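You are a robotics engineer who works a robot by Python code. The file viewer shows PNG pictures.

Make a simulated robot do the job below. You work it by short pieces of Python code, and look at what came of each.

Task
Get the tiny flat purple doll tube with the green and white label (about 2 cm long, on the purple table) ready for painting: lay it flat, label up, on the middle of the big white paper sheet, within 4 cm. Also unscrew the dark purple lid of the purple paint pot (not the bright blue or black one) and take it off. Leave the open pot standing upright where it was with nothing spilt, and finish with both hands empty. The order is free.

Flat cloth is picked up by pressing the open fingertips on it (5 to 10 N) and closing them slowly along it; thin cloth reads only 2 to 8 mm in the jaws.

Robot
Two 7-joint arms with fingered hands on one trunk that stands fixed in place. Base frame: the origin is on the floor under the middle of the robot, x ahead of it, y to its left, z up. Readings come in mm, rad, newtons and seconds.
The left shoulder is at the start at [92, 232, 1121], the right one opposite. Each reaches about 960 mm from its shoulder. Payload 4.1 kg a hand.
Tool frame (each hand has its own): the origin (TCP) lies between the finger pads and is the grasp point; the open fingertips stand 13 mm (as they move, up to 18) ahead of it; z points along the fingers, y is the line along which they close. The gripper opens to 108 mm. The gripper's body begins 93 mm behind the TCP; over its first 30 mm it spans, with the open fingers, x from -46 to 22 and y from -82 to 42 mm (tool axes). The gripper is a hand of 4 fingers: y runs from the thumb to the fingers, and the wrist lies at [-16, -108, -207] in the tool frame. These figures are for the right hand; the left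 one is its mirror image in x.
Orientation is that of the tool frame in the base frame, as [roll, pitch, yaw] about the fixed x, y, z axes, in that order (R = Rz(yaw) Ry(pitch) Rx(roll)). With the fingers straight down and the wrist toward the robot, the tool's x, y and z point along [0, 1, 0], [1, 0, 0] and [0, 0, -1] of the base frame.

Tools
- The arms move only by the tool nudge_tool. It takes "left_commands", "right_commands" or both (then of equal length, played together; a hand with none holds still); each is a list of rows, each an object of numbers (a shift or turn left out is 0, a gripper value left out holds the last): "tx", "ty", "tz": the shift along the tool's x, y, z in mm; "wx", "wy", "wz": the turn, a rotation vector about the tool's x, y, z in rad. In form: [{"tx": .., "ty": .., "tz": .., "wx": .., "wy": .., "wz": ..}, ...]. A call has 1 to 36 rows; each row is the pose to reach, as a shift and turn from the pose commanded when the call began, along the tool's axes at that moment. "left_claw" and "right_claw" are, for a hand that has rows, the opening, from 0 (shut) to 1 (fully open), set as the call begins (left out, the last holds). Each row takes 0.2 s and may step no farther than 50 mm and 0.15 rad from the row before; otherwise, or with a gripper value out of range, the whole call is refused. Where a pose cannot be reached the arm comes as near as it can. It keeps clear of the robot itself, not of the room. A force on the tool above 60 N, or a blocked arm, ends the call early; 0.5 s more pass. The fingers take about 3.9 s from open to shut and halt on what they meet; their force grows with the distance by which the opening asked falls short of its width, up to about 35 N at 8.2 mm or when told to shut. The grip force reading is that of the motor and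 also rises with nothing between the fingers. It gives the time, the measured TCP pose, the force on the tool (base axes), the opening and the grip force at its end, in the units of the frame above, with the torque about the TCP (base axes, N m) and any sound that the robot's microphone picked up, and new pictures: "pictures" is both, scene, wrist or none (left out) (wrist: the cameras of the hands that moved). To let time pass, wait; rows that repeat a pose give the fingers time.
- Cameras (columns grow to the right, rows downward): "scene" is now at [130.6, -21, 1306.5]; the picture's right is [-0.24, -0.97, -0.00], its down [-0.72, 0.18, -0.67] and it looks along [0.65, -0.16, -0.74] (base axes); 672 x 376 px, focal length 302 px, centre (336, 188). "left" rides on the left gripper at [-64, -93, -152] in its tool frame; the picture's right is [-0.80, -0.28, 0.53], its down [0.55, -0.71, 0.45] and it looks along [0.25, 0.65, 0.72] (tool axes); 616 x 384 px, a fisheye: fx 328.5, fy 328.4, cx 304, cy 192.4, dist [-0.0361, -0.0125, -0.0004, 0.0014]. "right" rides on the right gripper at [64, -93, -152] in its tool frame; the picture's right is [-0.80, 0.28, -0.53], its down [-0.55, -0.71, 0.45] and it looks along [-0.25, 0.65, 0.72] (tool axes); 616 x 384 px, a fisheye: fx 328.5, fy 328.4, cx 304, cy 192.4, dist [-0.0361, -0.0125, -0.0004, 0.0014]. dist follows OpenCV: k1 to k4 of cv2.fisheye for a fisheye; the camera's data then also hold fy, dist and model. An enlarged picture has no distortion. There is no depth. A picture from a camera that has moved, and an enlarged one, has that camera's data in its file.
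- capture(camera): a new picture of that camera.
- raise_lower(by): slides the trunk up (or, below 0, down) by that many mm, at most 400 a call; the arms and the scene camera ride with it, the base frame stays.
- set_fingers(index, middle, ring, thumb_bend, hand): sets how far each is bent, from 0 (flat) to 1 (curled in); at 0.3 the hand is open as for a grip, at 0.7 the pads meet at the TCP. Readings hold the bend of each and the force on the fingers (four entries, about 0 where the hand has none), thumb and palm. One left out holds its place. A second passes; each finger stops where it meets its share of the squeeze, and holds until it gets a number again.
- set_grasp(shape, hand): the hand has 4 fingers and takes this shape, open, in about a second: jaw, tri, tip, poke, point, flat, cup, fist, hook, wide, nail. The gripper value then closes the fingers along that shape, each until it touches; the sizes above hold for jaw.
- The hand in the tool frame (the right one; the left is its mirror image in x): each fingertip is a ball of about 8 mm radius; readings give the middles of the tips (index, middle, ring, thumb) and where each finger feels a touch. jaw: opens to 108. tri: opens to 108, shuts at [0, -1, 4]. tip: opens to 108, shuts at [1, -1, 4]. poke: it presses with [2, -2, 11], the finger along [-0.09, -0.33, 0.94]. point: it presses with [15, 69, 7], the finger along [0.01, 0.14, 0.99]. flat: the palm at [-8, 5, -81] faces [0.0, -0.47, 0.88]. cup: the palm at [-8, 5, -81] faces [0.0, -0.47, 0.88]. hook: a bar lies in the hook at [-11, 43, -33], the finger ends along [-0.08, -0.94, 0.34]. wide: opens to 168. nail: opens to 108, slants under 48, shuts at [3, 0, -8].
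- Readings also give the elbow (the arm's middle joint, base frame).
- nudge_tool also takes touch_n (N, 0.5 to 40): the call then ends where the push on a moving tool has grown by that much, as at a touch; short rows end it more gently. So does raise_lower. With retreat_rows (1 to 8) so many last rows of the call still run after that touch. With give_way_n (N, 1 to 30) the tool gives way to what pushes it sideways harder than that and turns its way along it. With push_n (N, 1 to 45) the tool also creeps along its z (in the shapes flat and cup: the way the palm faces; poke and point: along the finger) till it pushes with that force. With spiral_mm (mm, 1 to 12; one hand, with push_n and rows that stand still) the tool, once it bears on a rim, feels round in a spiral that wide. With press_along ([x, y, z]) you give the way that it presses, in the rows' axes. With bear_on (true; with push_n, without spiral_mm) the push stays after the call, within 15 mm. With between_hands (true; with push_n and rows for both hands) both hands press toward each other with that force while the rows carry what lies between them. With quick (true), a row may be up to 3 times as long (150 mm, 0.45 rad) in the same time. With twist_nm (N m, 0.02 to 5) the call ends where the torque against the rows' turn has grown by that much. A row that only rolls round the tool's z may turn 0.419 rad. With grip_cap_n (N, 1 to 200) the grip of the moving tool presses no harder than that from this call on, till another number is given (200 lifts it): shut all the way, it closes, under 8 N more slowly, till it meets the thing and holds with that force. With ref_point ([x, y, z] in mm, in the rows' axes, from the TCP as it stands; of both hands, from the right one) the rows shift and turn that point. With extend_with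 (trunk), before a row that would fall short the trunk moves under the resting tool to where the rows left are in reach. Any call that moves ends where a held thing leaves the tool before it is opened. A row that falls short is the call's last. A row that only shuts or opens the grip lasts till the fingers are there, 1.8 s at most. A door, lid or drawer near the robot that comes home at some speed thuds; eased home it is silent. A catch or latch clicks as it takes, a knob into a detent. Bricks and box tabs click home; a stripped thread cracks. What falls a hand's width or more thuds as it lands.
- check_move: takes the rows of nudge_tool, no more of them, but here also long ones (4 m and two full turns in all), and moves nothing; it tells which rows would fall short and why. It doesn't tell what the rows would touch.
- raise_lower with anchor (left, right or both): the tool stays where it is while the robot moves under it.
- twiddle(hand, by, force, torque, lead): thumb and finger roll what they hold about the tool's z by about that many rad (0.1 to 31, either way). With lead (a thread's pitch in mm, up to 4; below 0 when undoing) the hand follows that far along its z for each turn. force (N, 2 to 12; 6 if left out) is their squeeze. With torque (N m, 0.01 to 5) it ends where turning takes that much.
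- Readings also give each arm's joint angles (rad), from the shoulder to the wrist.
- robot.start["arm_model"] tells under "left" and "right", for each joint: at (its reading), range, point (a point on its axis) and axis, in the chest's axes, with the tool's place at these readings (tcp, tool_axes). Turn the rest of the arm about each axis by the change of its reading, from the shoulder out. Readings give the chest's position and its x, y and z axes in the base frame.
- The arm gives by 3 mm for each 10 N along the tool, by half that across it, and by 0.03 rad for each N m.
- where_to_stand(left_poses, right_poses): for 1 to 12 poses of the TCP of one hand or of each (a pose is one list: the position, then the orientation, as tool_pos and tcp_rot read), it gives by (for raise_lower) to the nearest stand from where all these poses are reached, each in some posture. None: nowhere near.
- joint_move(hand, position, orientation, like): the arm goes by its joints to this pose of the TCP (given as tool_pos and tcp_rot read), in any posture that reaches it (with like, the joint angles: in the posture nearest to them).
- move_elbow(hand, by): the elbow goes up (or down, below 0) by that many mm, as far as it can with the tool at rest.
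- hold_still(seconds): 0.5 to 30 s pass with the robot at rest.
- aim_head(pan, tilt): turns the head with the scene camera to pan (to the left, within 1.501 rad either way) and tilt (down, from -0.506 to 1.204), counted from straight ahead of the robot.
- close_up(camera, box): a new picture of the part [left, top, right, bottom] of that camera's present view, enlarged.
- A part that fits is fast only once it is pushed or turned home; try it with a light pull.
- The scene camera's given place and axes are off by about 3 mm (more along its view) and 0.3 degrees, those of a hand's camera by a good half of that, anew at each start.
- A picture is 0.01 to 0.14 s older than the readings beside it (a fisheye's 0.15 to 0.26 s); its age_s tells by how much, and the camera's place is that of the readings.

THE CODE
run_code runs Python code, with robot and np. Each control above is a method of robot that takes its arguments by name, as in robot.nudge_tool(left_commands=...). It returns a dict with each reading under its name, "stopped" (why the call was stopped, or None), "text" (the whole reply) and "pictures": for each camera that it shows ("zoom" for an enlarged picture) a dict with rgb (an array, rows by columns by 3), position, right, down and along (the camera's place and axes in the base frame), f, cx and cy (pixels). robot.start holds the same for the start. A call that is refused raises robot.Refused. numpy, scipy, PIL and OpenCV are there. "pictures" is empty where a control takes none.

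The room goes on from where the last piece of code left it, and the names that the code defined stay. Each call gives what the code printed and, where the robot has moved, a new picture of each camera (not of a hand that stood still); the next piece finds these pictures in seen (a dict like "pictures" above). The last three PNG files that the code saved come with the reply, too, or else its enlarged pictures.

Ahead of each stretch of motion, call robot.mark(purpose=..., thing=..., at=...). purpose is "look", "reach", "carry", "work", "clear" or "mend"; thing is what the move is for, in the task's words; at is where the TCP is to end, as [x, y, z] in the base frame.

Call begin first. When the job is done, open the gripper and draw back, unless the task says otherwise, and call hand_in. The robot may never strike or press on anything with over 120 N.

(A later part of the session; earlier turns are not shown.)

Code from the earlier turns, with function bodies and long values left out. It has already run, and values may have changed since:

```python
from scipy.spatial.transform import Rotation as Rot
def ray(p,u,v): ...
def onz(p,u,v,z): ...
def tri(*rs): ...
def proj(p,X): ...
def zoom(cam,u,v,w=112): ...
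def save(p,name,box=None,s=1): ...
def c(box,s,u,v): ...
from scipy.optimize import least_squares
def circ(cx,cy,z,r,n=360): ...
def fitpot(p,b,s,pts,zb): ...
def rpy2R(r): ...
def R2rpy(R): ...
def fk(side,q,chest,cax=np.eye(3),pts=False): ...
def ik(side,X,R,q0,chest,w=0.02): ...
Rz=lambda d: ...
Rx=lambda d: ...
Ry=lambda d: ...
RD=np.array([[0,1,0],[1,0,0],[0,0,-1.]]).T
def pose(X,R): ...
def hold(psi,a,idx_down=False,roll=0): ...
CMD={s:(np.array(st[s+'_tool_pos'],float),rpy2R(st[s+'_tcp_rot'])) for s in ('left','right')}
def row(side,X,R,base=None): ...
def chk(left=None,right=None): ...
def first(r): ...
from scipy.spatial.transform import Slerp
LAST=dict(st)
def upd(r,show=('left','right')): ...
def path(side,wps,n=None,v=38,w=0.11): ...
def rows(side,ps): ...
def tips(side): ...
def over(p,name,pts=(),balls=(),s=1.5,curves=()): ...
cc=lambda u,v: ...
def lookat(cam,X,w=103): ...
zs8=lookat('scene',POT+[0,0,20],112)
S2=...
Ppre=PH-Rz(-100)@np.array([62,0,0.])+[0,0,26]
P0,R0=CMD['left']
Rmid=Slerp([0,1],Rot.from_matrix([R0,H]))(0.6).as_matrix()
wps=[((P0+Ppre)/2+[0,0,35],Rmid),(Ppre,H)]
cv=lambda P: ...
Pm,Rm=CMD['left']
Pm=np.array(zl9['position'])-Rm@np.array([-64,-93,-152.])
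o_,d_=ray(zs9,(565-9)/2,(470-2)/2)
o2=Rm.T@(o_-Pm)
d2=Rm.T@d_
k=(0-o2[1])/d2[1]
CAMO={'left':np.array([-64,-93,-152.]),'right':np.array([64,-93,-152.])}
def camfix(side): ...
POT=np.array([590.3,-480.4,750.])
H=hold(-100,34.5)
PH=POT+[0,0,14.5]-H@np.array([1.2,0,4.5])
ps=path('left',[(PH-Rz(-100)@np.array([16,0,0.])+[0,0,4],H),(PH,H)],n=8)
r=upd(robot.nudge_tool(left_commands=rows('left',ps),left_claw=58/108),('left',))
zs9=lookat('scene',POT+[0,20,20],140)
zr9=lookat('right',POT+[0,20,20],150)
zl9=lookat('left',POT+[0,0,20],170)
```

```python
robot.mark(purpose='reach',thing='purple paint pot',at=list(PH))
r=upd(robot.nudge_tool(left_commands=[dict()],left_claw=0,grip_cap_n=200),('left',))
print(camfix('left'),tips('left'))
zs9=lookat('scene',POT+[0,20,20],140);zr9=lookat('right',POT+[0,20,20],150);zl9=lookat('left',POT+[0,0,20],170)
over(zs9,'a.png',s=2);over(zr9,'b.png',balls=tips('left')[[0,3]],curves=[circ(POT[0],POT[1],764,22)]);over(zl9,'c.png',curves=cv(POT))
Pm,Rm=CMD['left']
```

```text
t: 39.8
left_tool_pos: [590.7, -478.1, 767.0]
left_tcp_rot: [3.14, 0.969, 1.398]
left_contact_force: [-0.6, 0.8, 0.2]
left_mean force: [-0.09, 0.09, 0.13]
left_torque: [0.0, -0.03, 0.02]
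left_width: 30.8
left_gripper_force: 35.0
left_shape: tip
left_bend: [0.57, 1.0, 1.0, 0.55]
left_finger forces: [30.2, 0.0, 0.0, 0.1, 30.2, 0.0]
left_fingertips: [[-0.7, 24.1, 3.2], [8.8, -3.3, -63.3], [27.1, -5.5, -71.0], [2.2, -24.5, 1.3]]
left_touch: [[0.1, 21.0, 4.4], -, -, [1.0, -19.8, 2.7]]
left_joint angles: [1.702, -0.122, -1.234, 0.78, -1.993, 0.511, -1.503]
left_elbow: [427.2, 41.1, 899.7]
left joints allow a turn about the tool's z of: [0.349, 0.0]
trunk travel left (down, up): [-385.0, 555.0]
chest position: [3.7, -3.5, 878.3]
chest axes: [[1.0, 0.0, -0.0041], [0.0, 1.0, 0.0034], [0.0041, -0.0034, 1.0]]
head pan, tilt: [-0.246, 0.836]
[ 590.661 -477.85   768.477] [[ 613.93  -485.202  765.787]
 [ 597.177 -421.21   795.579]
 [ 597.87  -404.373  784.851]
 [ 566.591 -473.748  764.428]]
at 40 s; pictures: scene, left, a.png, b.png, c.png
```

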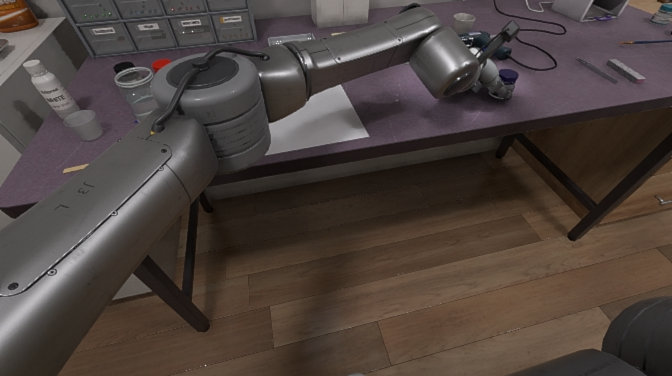

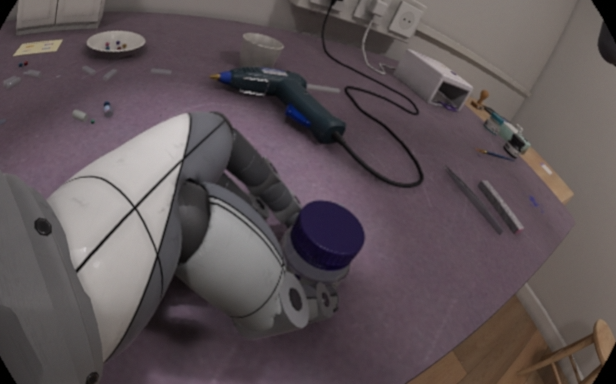

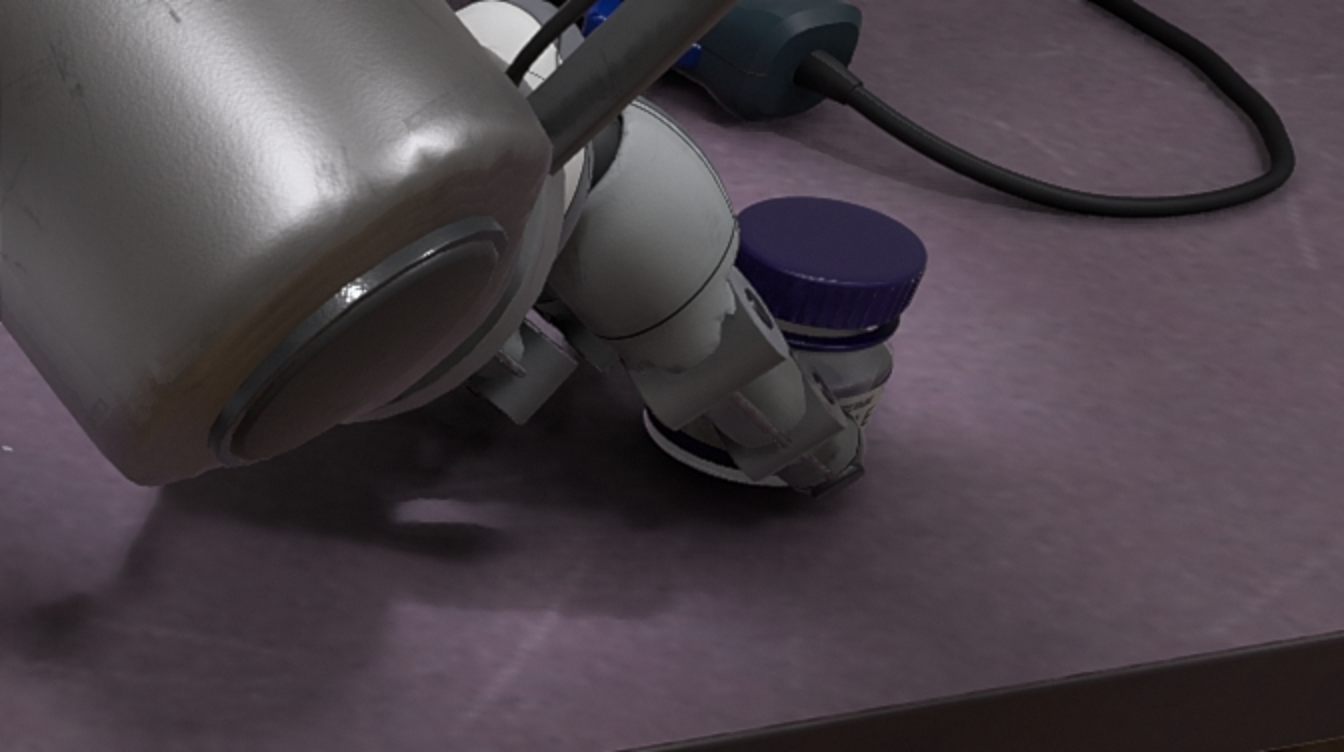

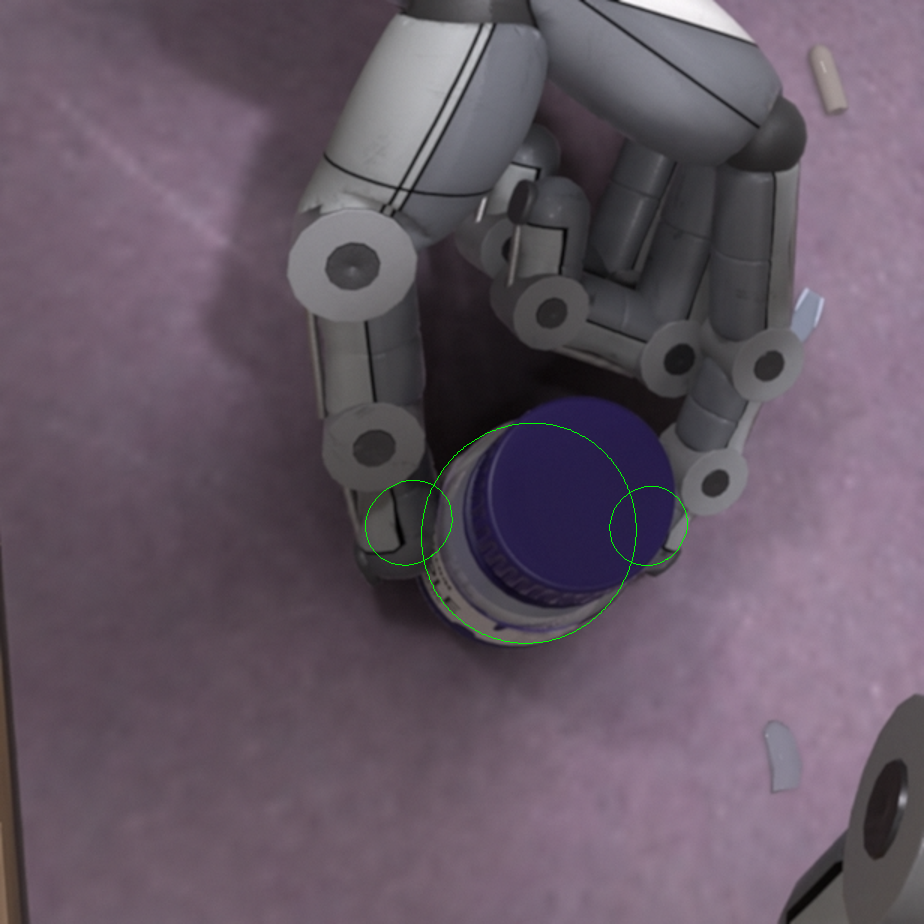

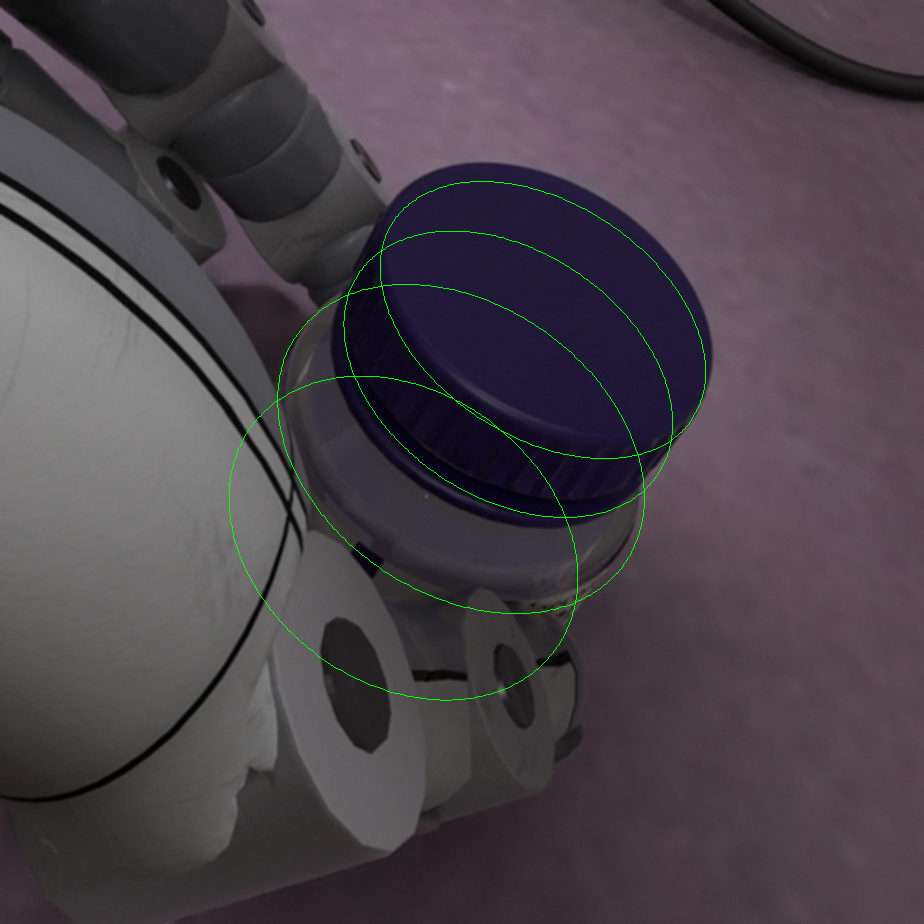

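```python
for nm,q,x in (('mDIP',(551,313),1),('mPIP',(680,359),3),('iPIP',(769,366),-14),('iDIP',(715,483),-10),('tIP',(374,448),-9),('tMCP',(352,265),-15)):
    o_,d_=ray(zr9,*cc(*q));o_=Rm.T@(o_-Pm);d_=Rm.T@d_;print(nm,o_+d_*(x-o_[0])/d_[0])
for nm,qr,ql in (('iPIP',(769,366),(178,184)),('iDIP',(715,483),(366,160)),('tIP',(374,448),(514,685)),('tMCP',(352,265),(355,685))):
    X,e=tri(ray(zr9,*cc(*qr)),ray(zl9,*cc(*ql)));print(nm,Rm.T@(X-Pm),e[0])
print('lid',tri(ray(zr9,*cc(581,492)),ray(zl9,*cc(549,305))))
def seg(a,b,ra,rb=None,n=None):
    a=np.array(a,float);b=np.array(b,float);rb=rb or ra;n=n or max(2,int(np.linalg.norm(a-b)/3));t=np.linspace(0,1,n)[:,None]
    return np.c_[a+(b-a)*t,ra+(rb-ra)*t]
def cyl(cn,r,hw,ax=(1,0,0),e=1.5):
    ax=np.array(ax,float);ax/=np.linalg.norm(ax);u=np.cross(ax,[.1,.3,1]);u/=np.linalg.norm(u);v=np.cross(ax,u)
    return np.array([np.r_[np.array(cn)+ax*s*(hw-e)+k*(r-e)*(u*np.cos(t)+v*np.sin(t)),e] for s in(-1,0,1) for k in ((1,.5) if s else (1,)) for t in np.linspace(0,6.283,14,endpoint=False)])
def handmodel(ty):   # left hand, ty = half distance of the tip centres
    k=(ty-24)/17.5
    iP=(-5,39.5+7*k,-35-2*k);iD=(-1.5,33+13*k,-9.5);iT=(0,ty,3.5+2*k)
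    tM=(-3,-42-6.5*k,-53-k);tI=(0.5,-35-15*k,-17-k);tT=(2.2+2*k,-ty,1.5+2*k)
    d=np.array([.25,.65,.72])
    M={'index':np.r_[seg((-12,31,-85),iP,10,8),seg(iP,iD,7.5),seg(iD,iT,7.5,8),cyl(iP,7.5,9),cyl(iD,7,8.5)],
       'thumb':np.r_[seg((-2,-30,-101),(-2,-36,-75),18,20),seg((-2,-36,-75),tM,20,12),seg(tM,tI,10),seg(tI,tT,8.5),cyl(tM,10.5,12),cyl(tI,9,9.5)],
       'middle':np.r_[seg((12,33,-88),(12,30,-31),11,8),seg((12,30,-31),(9,0,-40),7.5),seg((9,0,-40),(9,-3,-63),8),cyl((12,30,-31),7.5,9),cyl((9,0,-40),7.5,8.5)],
       'ring':np.r_[seg((37,25,-90),(32,22,-38),12,8),seg((32,22,-38),(28,-2,-49),7.5),seg((28,-2,-49),(27,-5,-71),8),cyl((32,22,-38),7.5,9)],
       'palm':np.concatenate([seg((x,22,-95),(x*.8+3,-55,-138),17,24) for x in(-7,6,20,34)]),
       'wrist':np.r_[seg((16,-75,-163),(16,-135,-242),42,48)],
       'cam':np.r_[seg(CAMO['left']-d*10,CAMO['left']-d*18,23),seg(CAMO['left']-d*15,(0,-85,-172),10)]}
    return M
def place(M,P,R,mirror=False):
    return {k:np.c_[(v[:,:3]*([-1,1,1] if mirror else 1))@R.T+P,v[:,3]] for k,v in M.items()}
from scipy.spatial.distance import cdist
def clear(A,B):
    return sorted((round(float((cdist(a[:,:3],b[:,:3])-a[:,3:]-b[:,3]).min()),1),ka,kb) for ka,a in A.items() for kb,b in B.items())
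LM=place(handmodel(24.3),Pm,Rm)
LID=np.array([591.3,-480.8,791.5])
def lidpose(y,beta,dz=0,C=None):
    R=Rz(y)@RD@Ry(beta);return (LID if C is None else C)+[0,0,dz]-R@np.array([-0.8,0,2.5]),R
for beta in (0,15,30):
    print('beta',beta,lidpose(0,beta)[1][:,2])
    for y in range(-120,136,15):
        P,R=lidpose(y,beta)
        print('  ',y,clear(place(handmodel(22),P,R,True),LM)[:2],clear(place(handmodel(30),P,R,True),LM)[:2])
```

```text
mDIP [  1.     -3.734 -41.194]
mPIP [  3.     26.068 -31.188]
iPIP [-14.     38.837 -35.164]
iDIP [-10.     32.95   -8.729]
tIP [ -9.    -36.035 -17.563]
tMCP [-15.    -46.136 -53.837]
iPIP [ 11.165  45.229 -22.918] 6.842495005601719
iDIP [-8.173 34.224 -8.347] 0.5706522721958023
tIP [ -7.058 -35.309 -16.945] 0.3005916665823098
tMCP [-10.837 -45.034 -52.866] 0.29517896977486446
lid (array([ 590.096, -480.047,  795.186]), [0.014418349408565933, 0.0144183494085058])
beta 0 [ 0.  0. -1.]
   -120 [(3.9, 'thumb', 'middle'), (5.6, 'thumb', 'index')] [(-1.8, 'thumb', 'middle'), (0.9, 'thumb', 'index')]
   -105 [(2.1, 'thumb', 'middle'), (13.1, 'thumb', 'index')] [(-4.0, 'thumb', 'middle'), (10.5, 'thumb', 'index')]
   -90 [(2.7, 'thumb', 'middle'), (11.9, 'thumb', 'thumb')] [(-3.4, 'thumb', 'middle'), (6.5, 'thumb', 'thumb')]
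   -75 [(5.9, 'thumb', 'middle'), (8.2, 'thumb', 'thumb')] [(2.3, 'thumb', 'middle'), (2.3, 'thumb', 'thumb')]
   -60 [(6.1, 'thumb', 'thumb'), (10.6, 'thumb', 'middle')] [(-0.1, 'thumb', 'thumb'), (9.9, 'thumb', 'middle')]
   -45 [(3.1, 'thumb', 'thumb'), (11.4, 'index', 'index')] [(-2.9, 'thumb', 'thumb'), (12.6, 'index', 'index')]
   -30 [(3.1, 'thumb', 'thumb'), (4.1, 'cam', 'cam')] [(-1.3, 'thumb', 'thumb'), (4.1, 'cam', 'cam')]
   -15 [(-1.7, 'cam', 'cam'), (3.5, 'index', 'index')] [(-1.7, 'cam', 'cam'), (2.2, 'index', 'index')]
   0 [(1.3, 'index', 'index'), (9.8, 'thumb', 'thumb')] [(-2.2, 'index', 'index'), (8.6, 'thumb', 'thumb')]
   15 [(1.3, 'index', 'index'), (11.6, 'index', 'middle')] [(-3.8, 'index', 'index'), (7.3, 'index', 'middle')]
   30 [(2.0, 'index', 'index'), (9.1, 'index', 'middle')] [(-2.5, 'index', 'index'), (3.1, 'index', 'middle')]
   45 [(5.0, 'index', 'index'), (6.9, 'index', 'middle')] [(-0.2, 'index', 'index'), (0.9, 'index', 'middle')]
   60 [(3.7, 'index', 'middle'), (9.9, 'index', 'index')] [(-1.9, 'index', 'middle'), (6.4, 'index', 'index')]
   75 [(1.7, 'index', 'middle'), (12.0, 'middle', 'index')] [(-5.3, 'index', 'middle'), (12.0, 'middle', 'index')]
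   90 [(2.2, 'index', 'middle'), (9.5, 'index', 'thumb')] [(-4.6, 'index', 'middle'), (7.3, 'index', 'thumb')]
   105 [(5.5, 'index', 'middle'), (8.2, 'index', 'thumb')] [(1.1, 'index', 'middle'), (5.2, 'index', 'thumb')]
   120 [(5.7, 'index', 'thumb'), (10.3, 'index', 'middle')] [(1.4, 'index', 'thumb'), (8.7, 'index', 'middle')]
   135 [(2.7, 'index', 'thumb'), (12.2, 'thumb', 'index')] [(-3.0, 'index', 'thumb'), (12.5, 'thumb', 'index')]
beta 15 [ 0.     0.259 -0.966]
   -120 [(3.6, 'thumb', 'middle'), (9.1, 'thumb', 'index')] [(-2.1, 'thumb', 'middle'), (4.7, 'thumb', 'index')]
   -105 [(-2.1, 'wrist', 'cam'), (1.8, 'thumb', 'middle')] [(-4.5, 'thumb', 'middle'), (-2.1, 'wrist', 'cam')]
   -90 [(-8.8, 'wrist', 'cam'), (2.6, 'thumb', 'middle')] [(-8.8, 'wrist', 'cam'), (-3.8, 'thumb', 'middle')]
   -75 [(-0.8, 'wrist', 'cam'), (5.3, 'thumb', 'thumb')] [(-0.8, 'wrist', 'cam'), (-0.1, 'thumb', 'thumb')]
   -60 [(5.2, 'thumb', 'thumb'), (10.7, 'thumb', 'middle')] [(-1.2, 'thumb', 'thumb'), (9.7, 'thumb', 'middle')]
   -45 [(2.8, 'thumb', 'thumb'), (11.5, 'index', 'index')] [(-3.3, 'thumb', 'thumb'), (12.5, 'index', 'index')]
   -30 [(2.9, 'thumb', 'thumb'), (7.2, 'index', 'index')] [(-1.7, 'thumb', 'thumb'), (6.8, 'index', 'index')]
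   -15 [(3.6, 'index', 'index'), (5.7, 'thumb', 'thumb')] [(2.2, 'index', 'index'), (2.6, 'thumb', 'thumb')]
   0 [(1.4, 'index', 'index'), (9.8, 'thumb', 'thumb')] [(-2.2, 'index', 'index'), (8.3, 'thumb', 'thumb')]
   15 [(2.2, 'index', 'index'), (11.6, 'index', 'middle')] [(-3.7, 'index', 'index'), (7.2, 'index', 'middle')]
   30 [(1.6, 'index', 'index'), (9.1, 'index', 'middle')] [(-3.3, 'index', 'index'), (3.2, 'index', 'middle')]
   45 [(2.5, 'index', 'index'), (6.9, 'index', 'middle')] [(-1.7, 'index', 'index'), (0.9, 'index', 'middle')]
   60 [(3.9, 'index', 'middle'), (7.5, 'index', 'index')] [(-1.8, 'index', 'middle'), (3.7, 'index', 'index')]
   75 [(1.7, 'index', 'middle'), (5.8, 'middle', 'index')] [(-5.1, 'index', 'middle'), (5.8, 'middle', 'index')]
   90 [(2.2, 'index', 'middle'), (5.6, 'ring', 'index')] [(-4.3, 'index', 'middle'), (5.6, 'ring', 'index')]
   105 [(-2.3, 'ring', 'index'), (5.1, 'index', 'middle')] [(-2.3, 'ring', 'index'), (1.5, 'index', 'middle')]
   120 [(1.4, 'ring', 'index'), (5.2, 'ring', 'palm')] [(1.3, 'index', 'thumb'), (1.4, 'ring', 'index')]
   135 [(2.8, 'index', 'thumb'), (3.7, 'ring', 'palm')] [(-3.1, 'index', 'thumb'), (3.7, 'ring', 'palm')]
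beta 30 [ 0.     0.5   -0.866]
   -120 [(-25.2, 'wrist', 'cam'), (-11.6, 'palm', 'cam')] [(-25.2, 'wrist', 'cam'), (-11.6, 'palm', 'cam')]
   -105 [(-42.8, 'wrist', 'cam'), (-9.4, 'palm', 'cam')] [(-42.8, 'wrist', 'cam'), (-9.4, 'palm', 'cam')]
   -90 [(-25.5, 'wrist', 'cam'), (2.5, 'thumb', 'middle')] [(-25.5, 'wrist', 'cam'), (-4.2, 'thumb', 'middle')]
   -75 [(3.0, 'thumb', 'thumb'), (5.9, 'thumb', 'middle')] [(-1.8, 'thumb', 'thumb'), (1.9, 'thumb', 'middle')]
   -60 [(3.7, 'thumb', 'thumb'), (10.8, 'thumb', 'middle')] [(-1.2, 'thumb', 'thumb'), (9.5, 'thumb', 'middle')]
   -45 [(2.5, 'thumb', 'thumb'), (11.6, 'index', 'index')] [(-3.6, 'thumb', 'thumb'), (12.6, 'index', 'index')]
   -30 [(2.7, 'thumb', 'thumb'), (7.3, 'index', 'index')] [(-2.2, 'thumb', 'thumb'), (6.8, 'index', 'index')]
   -15 [(3.7, 'index', 'index'), (5.6, 'thumb', 'thumb')] [(2.2, 'thumb', 'thumb'), (2.4, 'index', 'index')]
   0 [(1.6, 'index', 'index'), (9.7, 'thumb', 'thumb')] [(-2.0, 'index', 'index'), (7.8, 'thumb', 'thumb')]
   15 [(2.4, 'index', 'index'), (11.7, 'index', 'middle')] [(-3.4, 'index', 'index'), (7.2, 'index', 'middle')]
   30 [(1.1, 'index', 'index'), (9.3, 'index', 'middle')] [(-4.2, 'index', 'index'), (3.3, 'index', 'middle')]
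   45 [(0.4, 'index', 'index'), (7.0, 'index', 'middle')] [(-3.2, 'index', 'index'), (0.9, 'index', 'middle')]
   60 [(3.9, 'index', 'middle'), (5.1, 'index', 'index')] [(-1.7, 'index', 'middle'), (1.4, 'index', 'index')]
   75 [(-0.3, 'middle', 'index'), (1.8, 'index', 'middle')] [(-4.8, 'index', 'middle'), (-0.3, 'middle', 'index')]
   90 [(-1.9, 'ring', 'index'), (-0.5, 'middle', 'index')] [(-4.0, 'index', 'middle'), (-1.9, 'ring', 'index')]
   105 [(-10.4, 'ring', 'index'), (3.4, 'index', 'middle')] [(-10.4, 'ring', 'index'), (1.3, 'index', 'middle')]
   120 [(-11.8, 'ring', 'index'), (-4.0, 'ring', 'palm')] [(-11.8, 'ring', 'index'), (-4.0, 'ring', 'palm')]
   135 [(-14.1, 'ring', 'palm'), (-5.7, 'ring', 'index')] [(-14.1, 'ring', 'palm'), (-5.7, 'ring', 'index')]
at 40 s; pictures: none, as the robot has not moved
```

```python
import re
def shortrows(r):
    t=r['text'].split('\n')[0]
    m=re.search(r'fall short: row ([\d, ]+)',t)
    return ([int(x) for x in m.group(1).replace(' ','').split(',') if x] if m else []),t
for beta in (0,8,15,22):
    for y0,y1 in ((50,-90),(50,140),(-15,130),(-70,130)):
        ys=list(np.arange(y0,y1+np.sign(y1-y0),10*np.sign(y1-y0)))
        ps=[lidpose(y0,beta,60)]+[lidpose(y,beta) for y in ys]
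        s_,t=shortrows(chk(right=ps))
        print(beta,y0,y1,'short at',[int(([y0]+ys)[i-1]) for i in s_],t[t.find('('):][:110] if s_ else '')
```

```text
0 50 -90 short at [-10, -20, -30, -40, -50, -60, -70, -80, -90] (row 8: joint 6, 7 at its end (1 is at the shoulder); short by 2.0 mm and 0.192 rad; another posture of the ar
0 50 140 short at [] 
0 -15 130 short at [-15, -15, -5, 5] (row 1: joint 7 at its end (1 is at the shoulder); short by 41.0 mm and 0.436 rad; another posture of the arm 
0 -70 130 short at [-70, -70, -60, -50, -40, -30, -20, -10, 0, 10] (row 1: joint 7 at its end (1 is at the shoulder); short by 70.0 mm and 1.379 rad; another posture of the arm 
8 50 -90 short at [-10, -20, -30, -40, -50, -60, -70, -80, -90] (row 8: joint 6, 7 at its end (1 is at the shoulder); short by 3.0 mm and 0.209 rad; another posture of the ar
8 50 140 short at [] 
8 -15 130 short at [-15, -15, -5, 5] (row 1: joint 7 at its end (1 is at the shoulder); short by 39.0 mm and 0.419 rad; another posture of the arm 
8 -70 130 short at [-70, -70, -60, -50, -40, -30, -20, -10, 0] (row 1: joint 7 at its end (1 is at the shoulder); short by 70.0 mm and 1.379 rad; another posture of the arm 
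15 50 -90 short at [-10, -20, -30, -40, -50, -60, -70, -80, -90] (row 8: joint 3, 7 at its end (1 is at the shoulder); short by 1.0 mm and 0.175 rad; the last pose is in reach
15 50 140 short at [130, 140] (row 10: joint 3, 6 at its end (1 is at the shoulder); short by 2.0 mm and 0.087 rad; another posture of the a
15 -15 130 short at [-15, -15, -5] (row 1: joint 3, 7 at its end (1 is at the shoulder); short by 31.0 mm and 0.349 rad; another posture of the a
15 -70 130 short at [-70, -70, -60, -50, -40, -30, -20, -10, 0, 130] (row 1: joint 3, 7 at its end (1 is at the shoulder); short by 67.0 mm and 1.326 rad; another posture of the a
22 50 -90 short at [-10, -20, -30, -40, -50, -60, -70, -80, -90] (row 8: joint 3, 7 at its end (1 is at the shoulder); short by 1.0 mm and 0.105 rad; the last pose is in reach
22 50 140 short at [110, 120, 130, 140] (row 8: joint 3, 6 at its end (1 is at the shoulder); short by 4.0 mm and 0.122 rad; the last pose is in reach
22 -15 130 short at [-15, -15, -5, 115, 125] (row 1: joint 3, 7 at its end (1 is at the shoulder); short by 26.0 mm and 0.314 rad; the last pose is in reac
22 -70 130 short at [-70, -70, -60, -50, -40, -30, -20, -10, 0, 110, 120, 130] (row 1: joint 3, 7 at its end (1 is at the shoulder); short by 66.0 mm and 1.326 rad; the last pose is in reac
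at 40 s; pictures: scene
```

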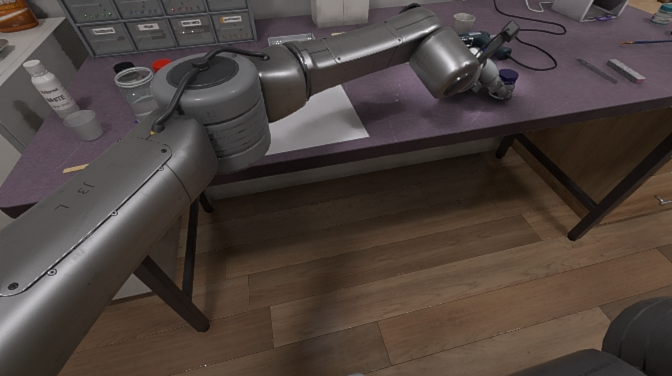

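```python
LID=np.array([590.8,-480.4,791.8])
Y0=6
P,R=lidpose(Y0,0,20)
robot.mark(purpose='reach',thing='dark purple lid of the purple paint pot',at=list(lidpose(Y0,0)[0]))
r=robot.set_grasp(shape='tip',hand='right');upd(r,())
camfix('right')
ps=path('right',[(lidpose(Y0,0,70)[0],Rz(20)@RD),(P,R)],n=12)
print(first(chk(right=ps+[lidpose(y,0) for y in (Y0,30,60,90,118)])))
print([clear(place(handmodel(45),*p,True),LM)[0] for p in ps[::2]])
r=upd(robot.nudge_tool(right_commands=rows('right',ps),right_claw=43/108))
print(camfix('right'),P,tips('right'))
def three(w=(140,150,200),cur=True):
    global zs9,zr9,zl9
    zs9=lookat('scene',POT+[0,0,40],w[0]);zr9=lookat('right',POT+[0,0,40],w[1]);zl9=lookat('left',POT+[0,0,40],w[2])
    C=[circ(LID[0],LID[1],795.2,17.6),circ(LID[0],LID[1],785.8,19)] if cur else []
    over(zs9,'a.png',s=2);over(zr9,'b.png',curves=C);over(zl9,'c.png',curves=C)
three()
```

```text
t: 40.7
trunk travel left (down, up): [-385.0, 555.0]
chest position: [3.7, -3.5, 878.3]
chest axes: [[1.0, 0.0, -0.0041], [0.0, 1.0, 0.0034], [0.0041, -0.0034, 1.0]]
head pan, tilt: [-0.246, 0.836]
every row is in reach
[(106.1, 'index', 'palm'), (87.4, 'index', 'palm'), (63.6, 'index', 'palm'), (41.8, 'index', 'index'), (24.8, 'index', 'index'), (10.5, 'index', 'index')]
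t: 45.4
left_tool_pos: [590.4, -477.6, 766.8]
left_tcp_rot: [3.137, 0.969, 1.395]
left_contact_force: [0.1, -0.7, 0.0]
left_torque: [0.03, -0.01, 0.01]
left_width: 30.8
left_gripper_force: 34.9
left_shape: tip
left_bend: [0.57, 1.0, 1.0, 0.55]
left_finger forces: [30.1, 0.1, 0.1, 0.0, 30.1, 0.0]
left_fingertips: [[-0.7, 24.1, 3.2], [9.2, -1.9, -64.2], [27.1, -5.5, -71.0], [2.2, -24.5, 1.3]]
left_touch: [[0.5, 20.0, 4.4], -, -, [1.2, -20.4, 3.8]]
left_joint angles: [1.702, -0.12, -1.236, 0.784, -1.997, 0.513, -1.497]
left_elbow: [426.3, 39.7, 898.7]
right_tool_pos: [590.7, -479.8, 815.2]
right_tcp_rot: [3.138, -0.001, 1.679]
right_contact_force: [0.7, -0.1, 0.4]
right_torque: [-0.02, 0.01, 0.02]
right_width: 42.2
right_gripper_force: 0.0
right_shape: tip
right_bend: [0.54, 0.93, 0.95, 0.55]
right_finger forces: [0.0, 0.1, 0.1, 0.0, 0.0, 0.0]
right_fingertips: [[0.1, 28.7, 3.8], [-8.9, -3.8, -50.9], [-26.7, -8.1, -60.4], [-2.2, -30.6, 2.3]]
right_joint angles: [0.689, 0.927, 0.449, 1.634, -2.248, 1.969, 3.016]
right_elbow: [300.3, -527.1, 746.8]
right joints allow a turn about the tool's z of: [0.0, -1.745]
trunk travel left (down, up): [-385.0, 555.0]
chest position: [3.8, -3.3, 878.2]
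chest axes: [[1.0, -0.0001, -0.0043], [0.0001, 1.0, 0.0031], [0.0043, -0.0031, 1.0]]
head pan, tilt: [-0.246, 0.836]
[ 591.994 -479.873  814.871] [ 590.716 -479.604  814.3  ] [[ 619.234 -476.596  811.503]
 [ 587.707 -489.129  866.077]
 [ 585.322 -507.302  875.544]
 [ 560.525 -485.288  812.788]]
at 45 s; pictures: scene, right, a.png, b.png, c.png
```

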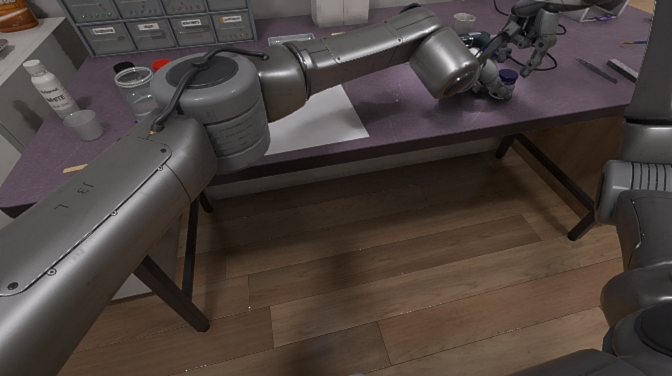

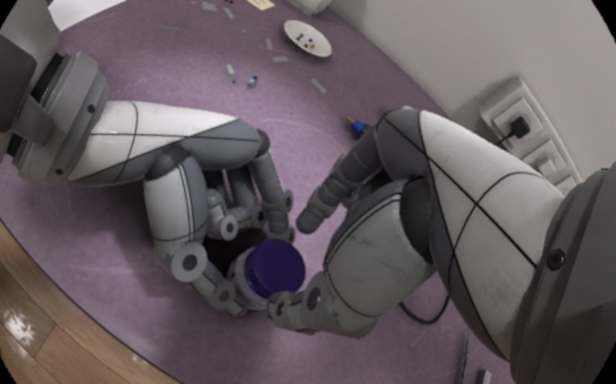

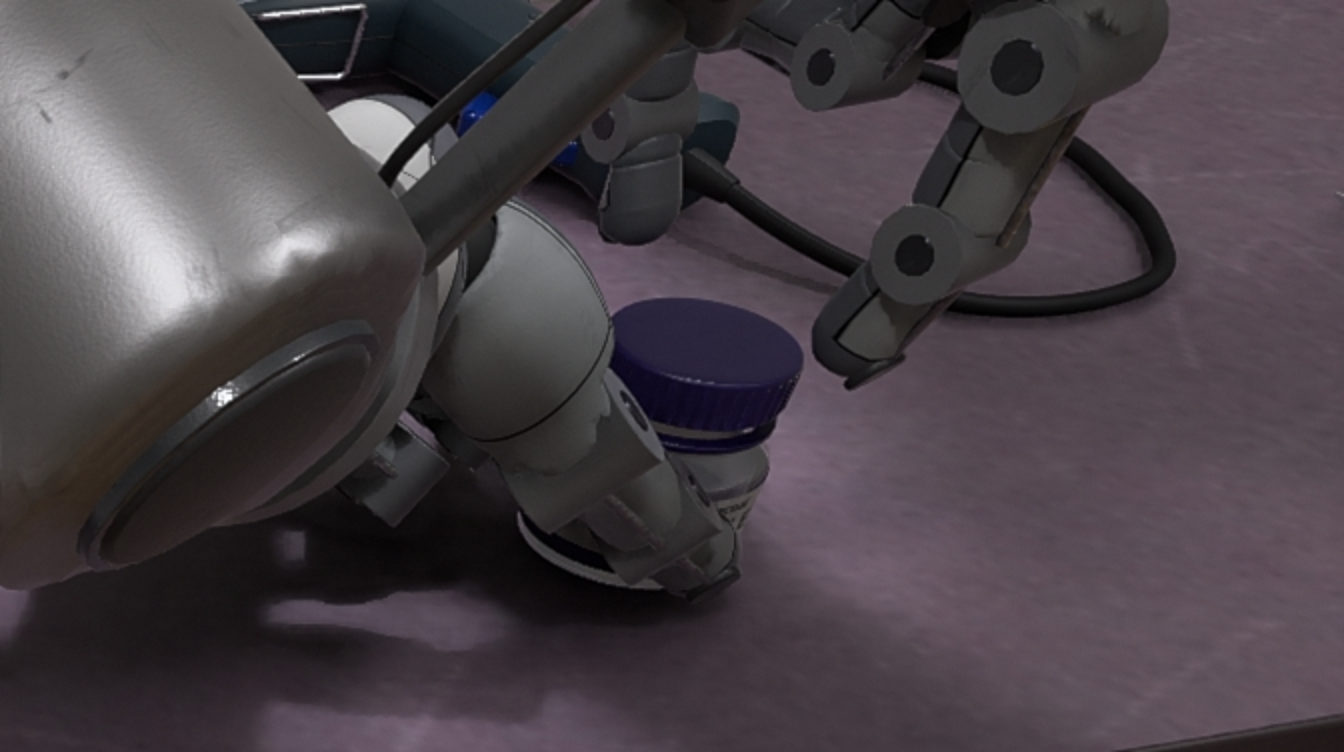

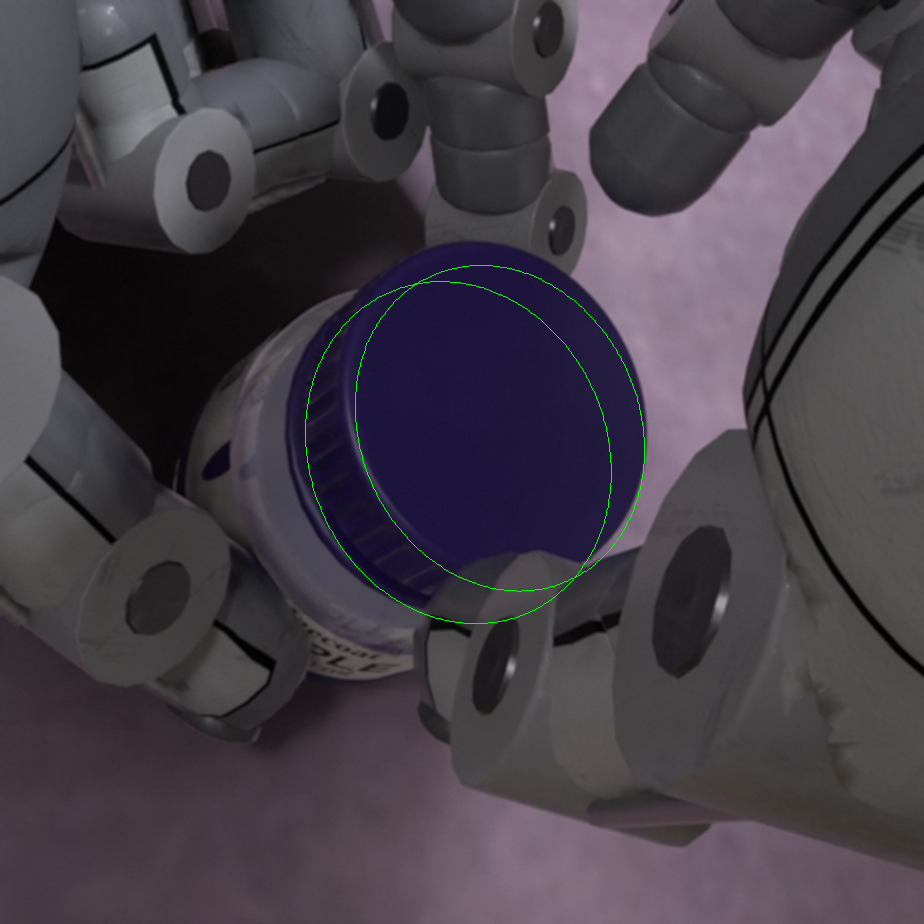

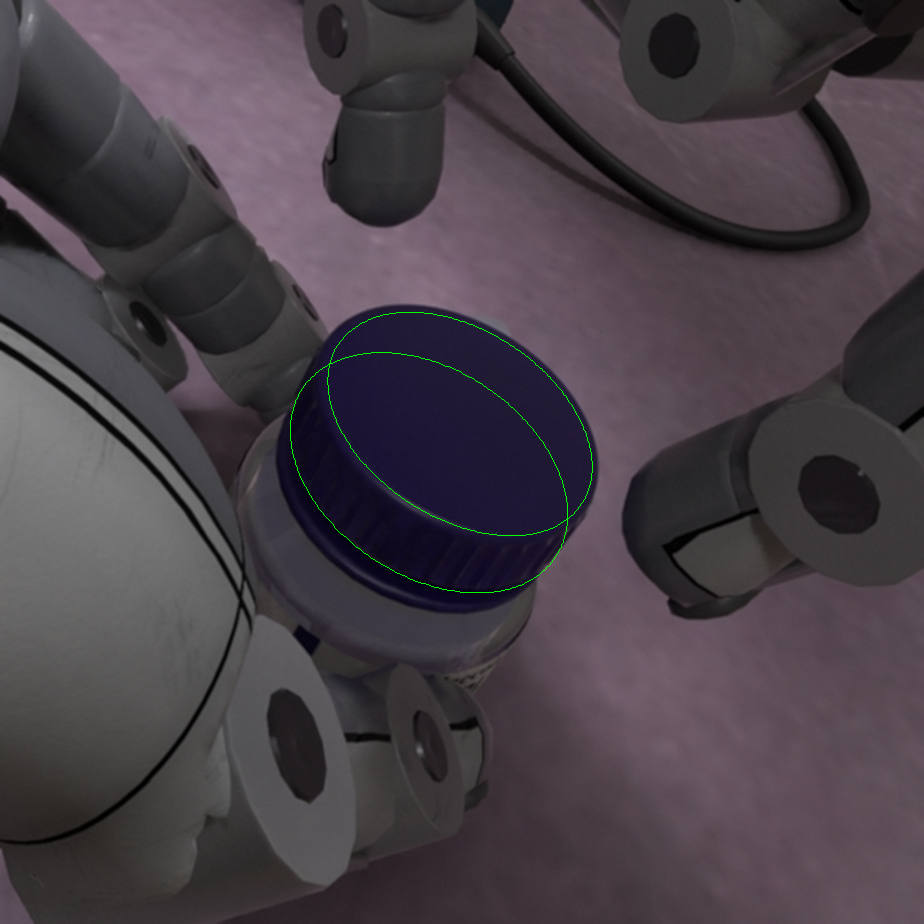

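```python
Pq,Rq=CMD['right']
T=np.array([Pq+Rq@np.array(t) for t in LAST['right_fingertips']])
print('pred tips',T[[0,3]]);print('in left',(proj(zl9,T[[0,3]])+.5)*1.5,'in right',(proj(zr9,T[[0,3]])+.5)*1.5)
print('index',tri(ray(zl9,*cc(384,168)),ray(zr9,*cc(654,150))),'thumb',tri(ray(zl9,*cc(700,522)),ray(zr9,*cc(502,635))))
def fitlid(obs,x0):
    def res(x):
        return [np.hypot(*(onz(p,*cc(*q),x[2])[:2]-x[:2]))-x[3] for p,qs in obs for q in qs]
    r=least_squares(res,x0);return r.x,np.std(r.fun)
oR=[(470,241),(560,270),(625,345),(647,430),(630,520),(400,520),(360,450),(345,370),(375,283)]
oL=[(405,304),(490,325),(565,385),(598,460),(570,520),(500,536),(425,516),(355,455),(325,380),(350,322)]
print(fitlid([(zr9,oR),(zl9,oL)],[591,-480,795,18]))
for y0 in (6,15,25):
    print(y0,first(chk(right=[lidpose(y0,0,10)]+[lidpose(y,0) for y in np.linspace(y0,118,12)])))
```

```text
pred tips [[ 620.528 -476.669  811.174]
 [ 561.818 -485.361  812.459]]
in left [[377.529 158.512]
 [699.758 515.849]] in right [[659.016 148.624]
 [508.209 657.082]]
index (array([ 618.638, -476.037,  811.93 ]), [0.5322680592170173, 0.532268059216723]) thumb (array([ 561.302, -483.157,  814.224]), [0.9571807122600912, 0.9571807122602979])
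(array([ 590.524, -478.855,  797.165,   18.217]), np.float64(0.5459475234689916))
6 every row is in reach
15 every row is in reach
25 every row is in reach
at 45 s; pictures: scene
```

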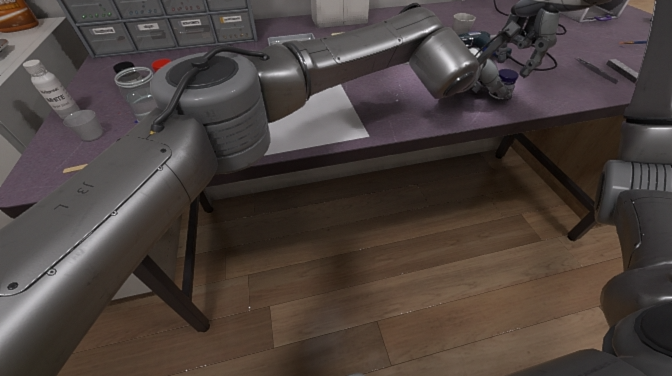

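```python
LID=np.array([591.6,-480.3,792.0])
def lidpose(y,beta=0,dz=0):
    R=Rz(y)@RD@Ry(beta);return LID+[0,0,dz]-R@np.array([-1.0,-0.8,3.0]),R
robot.mark(purpose='reach',thing='dark purple lid of the purple paint pot',at=list(lidpose(7)[0]))
r=upd(robot.nudge_tool(right_commands=rows('right',[lidpose(7,0,h) for h in (16,11.5,7,3,0)]),touch_n=4),('right',))
print(camfix('right'),LAST['left_finger forces'])
if not r['stopped']:
    r=upd(robot.nudge_tool(right_commands=[dict()],right_claw=0))
    print(camfix('right'),tips('right'))
three()
```

```text
t: 46.9
right_tool_pos: [590.7, -478.3, 793.6]
right_tcp_rot: [-3.14, 0.007, 1.688]
right_contact_force: [-0.5, -0.4, 0.3]
right_torque: [0.01, -0.04, 0.0]
right_width: 42.2
right_gripper_force: 0.0
right_shape: tip
right_bend: [0.54, 0.93, 0.95, 0.55]
right_finger forces: [0.1, 0.0, 0.1, 0.0, 0.0, 0.0]
right_fingertips: [[-0.5, 27.6, 3.2], [-8.9, -3.8, -50.9], [-26.7, -8.1, -60.4], [-2.2, -30.6, 2.3]]
right_touch: [[4.3, 31.5, 11.6], -, -, -]
right_joint angles: [0.648, 0.909, 0.447, 1.655, -2.251, 1.943, 3.004]
right_elbow: [292.2, -525.4, 735.2]
right joints allow a turn about the tool's z of: [0.0, -1.92]
trunk travel left (down, up): [-385.0, 555.0]
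chest position: [3.8, -3.3, 878.2]
chest axes: [[1.0, 0.0, -0.0042], [0.0, 1.0, 0.0032], [0.0042, -0.0032, 1.0]]
head pan, tilt: [-0.246, 0.836]
[ 591.33  -478.47   794.704] [30.0, 0.0, 0.0, 0.0, 30.0, 0.0]
t: 48.2
left_tool_pos: [590.9, -478.2, 766.6]
left_tcp_rot: [-3.14, 0.969, 1.406]
left_contact_force: [1.5, 0.6, 0.8]
left_mean force: [0.46, 0.03, 0.01]
left_torque: [0.0, 0.03, 0.09]
left_width: 31.5
left_gripper_force: 35.0
left_shape: tip
left_bend: [0.57, 1.0, 1.0, 0.55]
left_finger forces: [30.2, 0.0, 0.0, 0.1, 28.9, 0.0]
left_fingertips: [[0.4, 23.8, 3.8], [9.2, -1.9, -64.2], [27.1, -5.5, -71.0], [2.3, -24.7, 1.4]]
left_touch: [[-0.1, 21.0, 4.5], -, -, [0.7, -19.0, 3.2]]
left_joint angles: [1.703, -0.122, -1.236, 0.782, -1.997, 0.513, -1.496]
left_elbow: [425.2, 37.8, 902.6]
right_tool_pos: [590.7, -478.8, 794.9]
right_tcp_rot: [-3.139, 0.006, 1.686]
right_contact_force: [-1.5, -1.0, -0.3]
right_mean force: [-0.62, 0.04, 0.18]
right_torque: [0.01, -0.02, -0.04]
right_width: 29.7
right_gripper_force: 35.4
right_shape: tip
right_bend: [0.58, 0.97, 0.98, 0.58]
right_finger forces: [30.4, 0.0, 0.1, 0.1, 31.8, 0.1]
right_fingertips: [[-0.2, 24.3, 4.2], [-9.5, -4.1, -57.1], [-27.3, -6.8, -65.1], [-1.0, -22.0, 2.1]]
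right_touch: [[1.1, 19.5, 3.9], -, -, [-0.3, -17.8, 2.0]]
right_joint angles: [0.646, 0.909, 0.447, 1.655, -2.251, 1.943, 3.005]
right_elbow: [292.2, -525.4, 735.2]
right joints allow a turn about the tool's z of: [0.0, -1.92]
trunk travel left (down, up): [-385.0, 555.0]
chest position: [3.8, -3.3, 878.2]
chest axes: [[1.0, 0.0, -0.0042], [0.0, 1.0, 0.0032], [0.0042, -0.0032, 1.0]]
head pan, tilt: [-0.246, 0.836]
[ 592.053 -477.537  794.346] [[ 614.854 -476.232  790.638]
 [ 587.827 -488.351  852.066]
 [ 587.206 -506.293  860.18 ]
 [ 568.957 -482.335  792.863]]
at 48 s; pictures: scene, right, a.png, b.png, c.png
```

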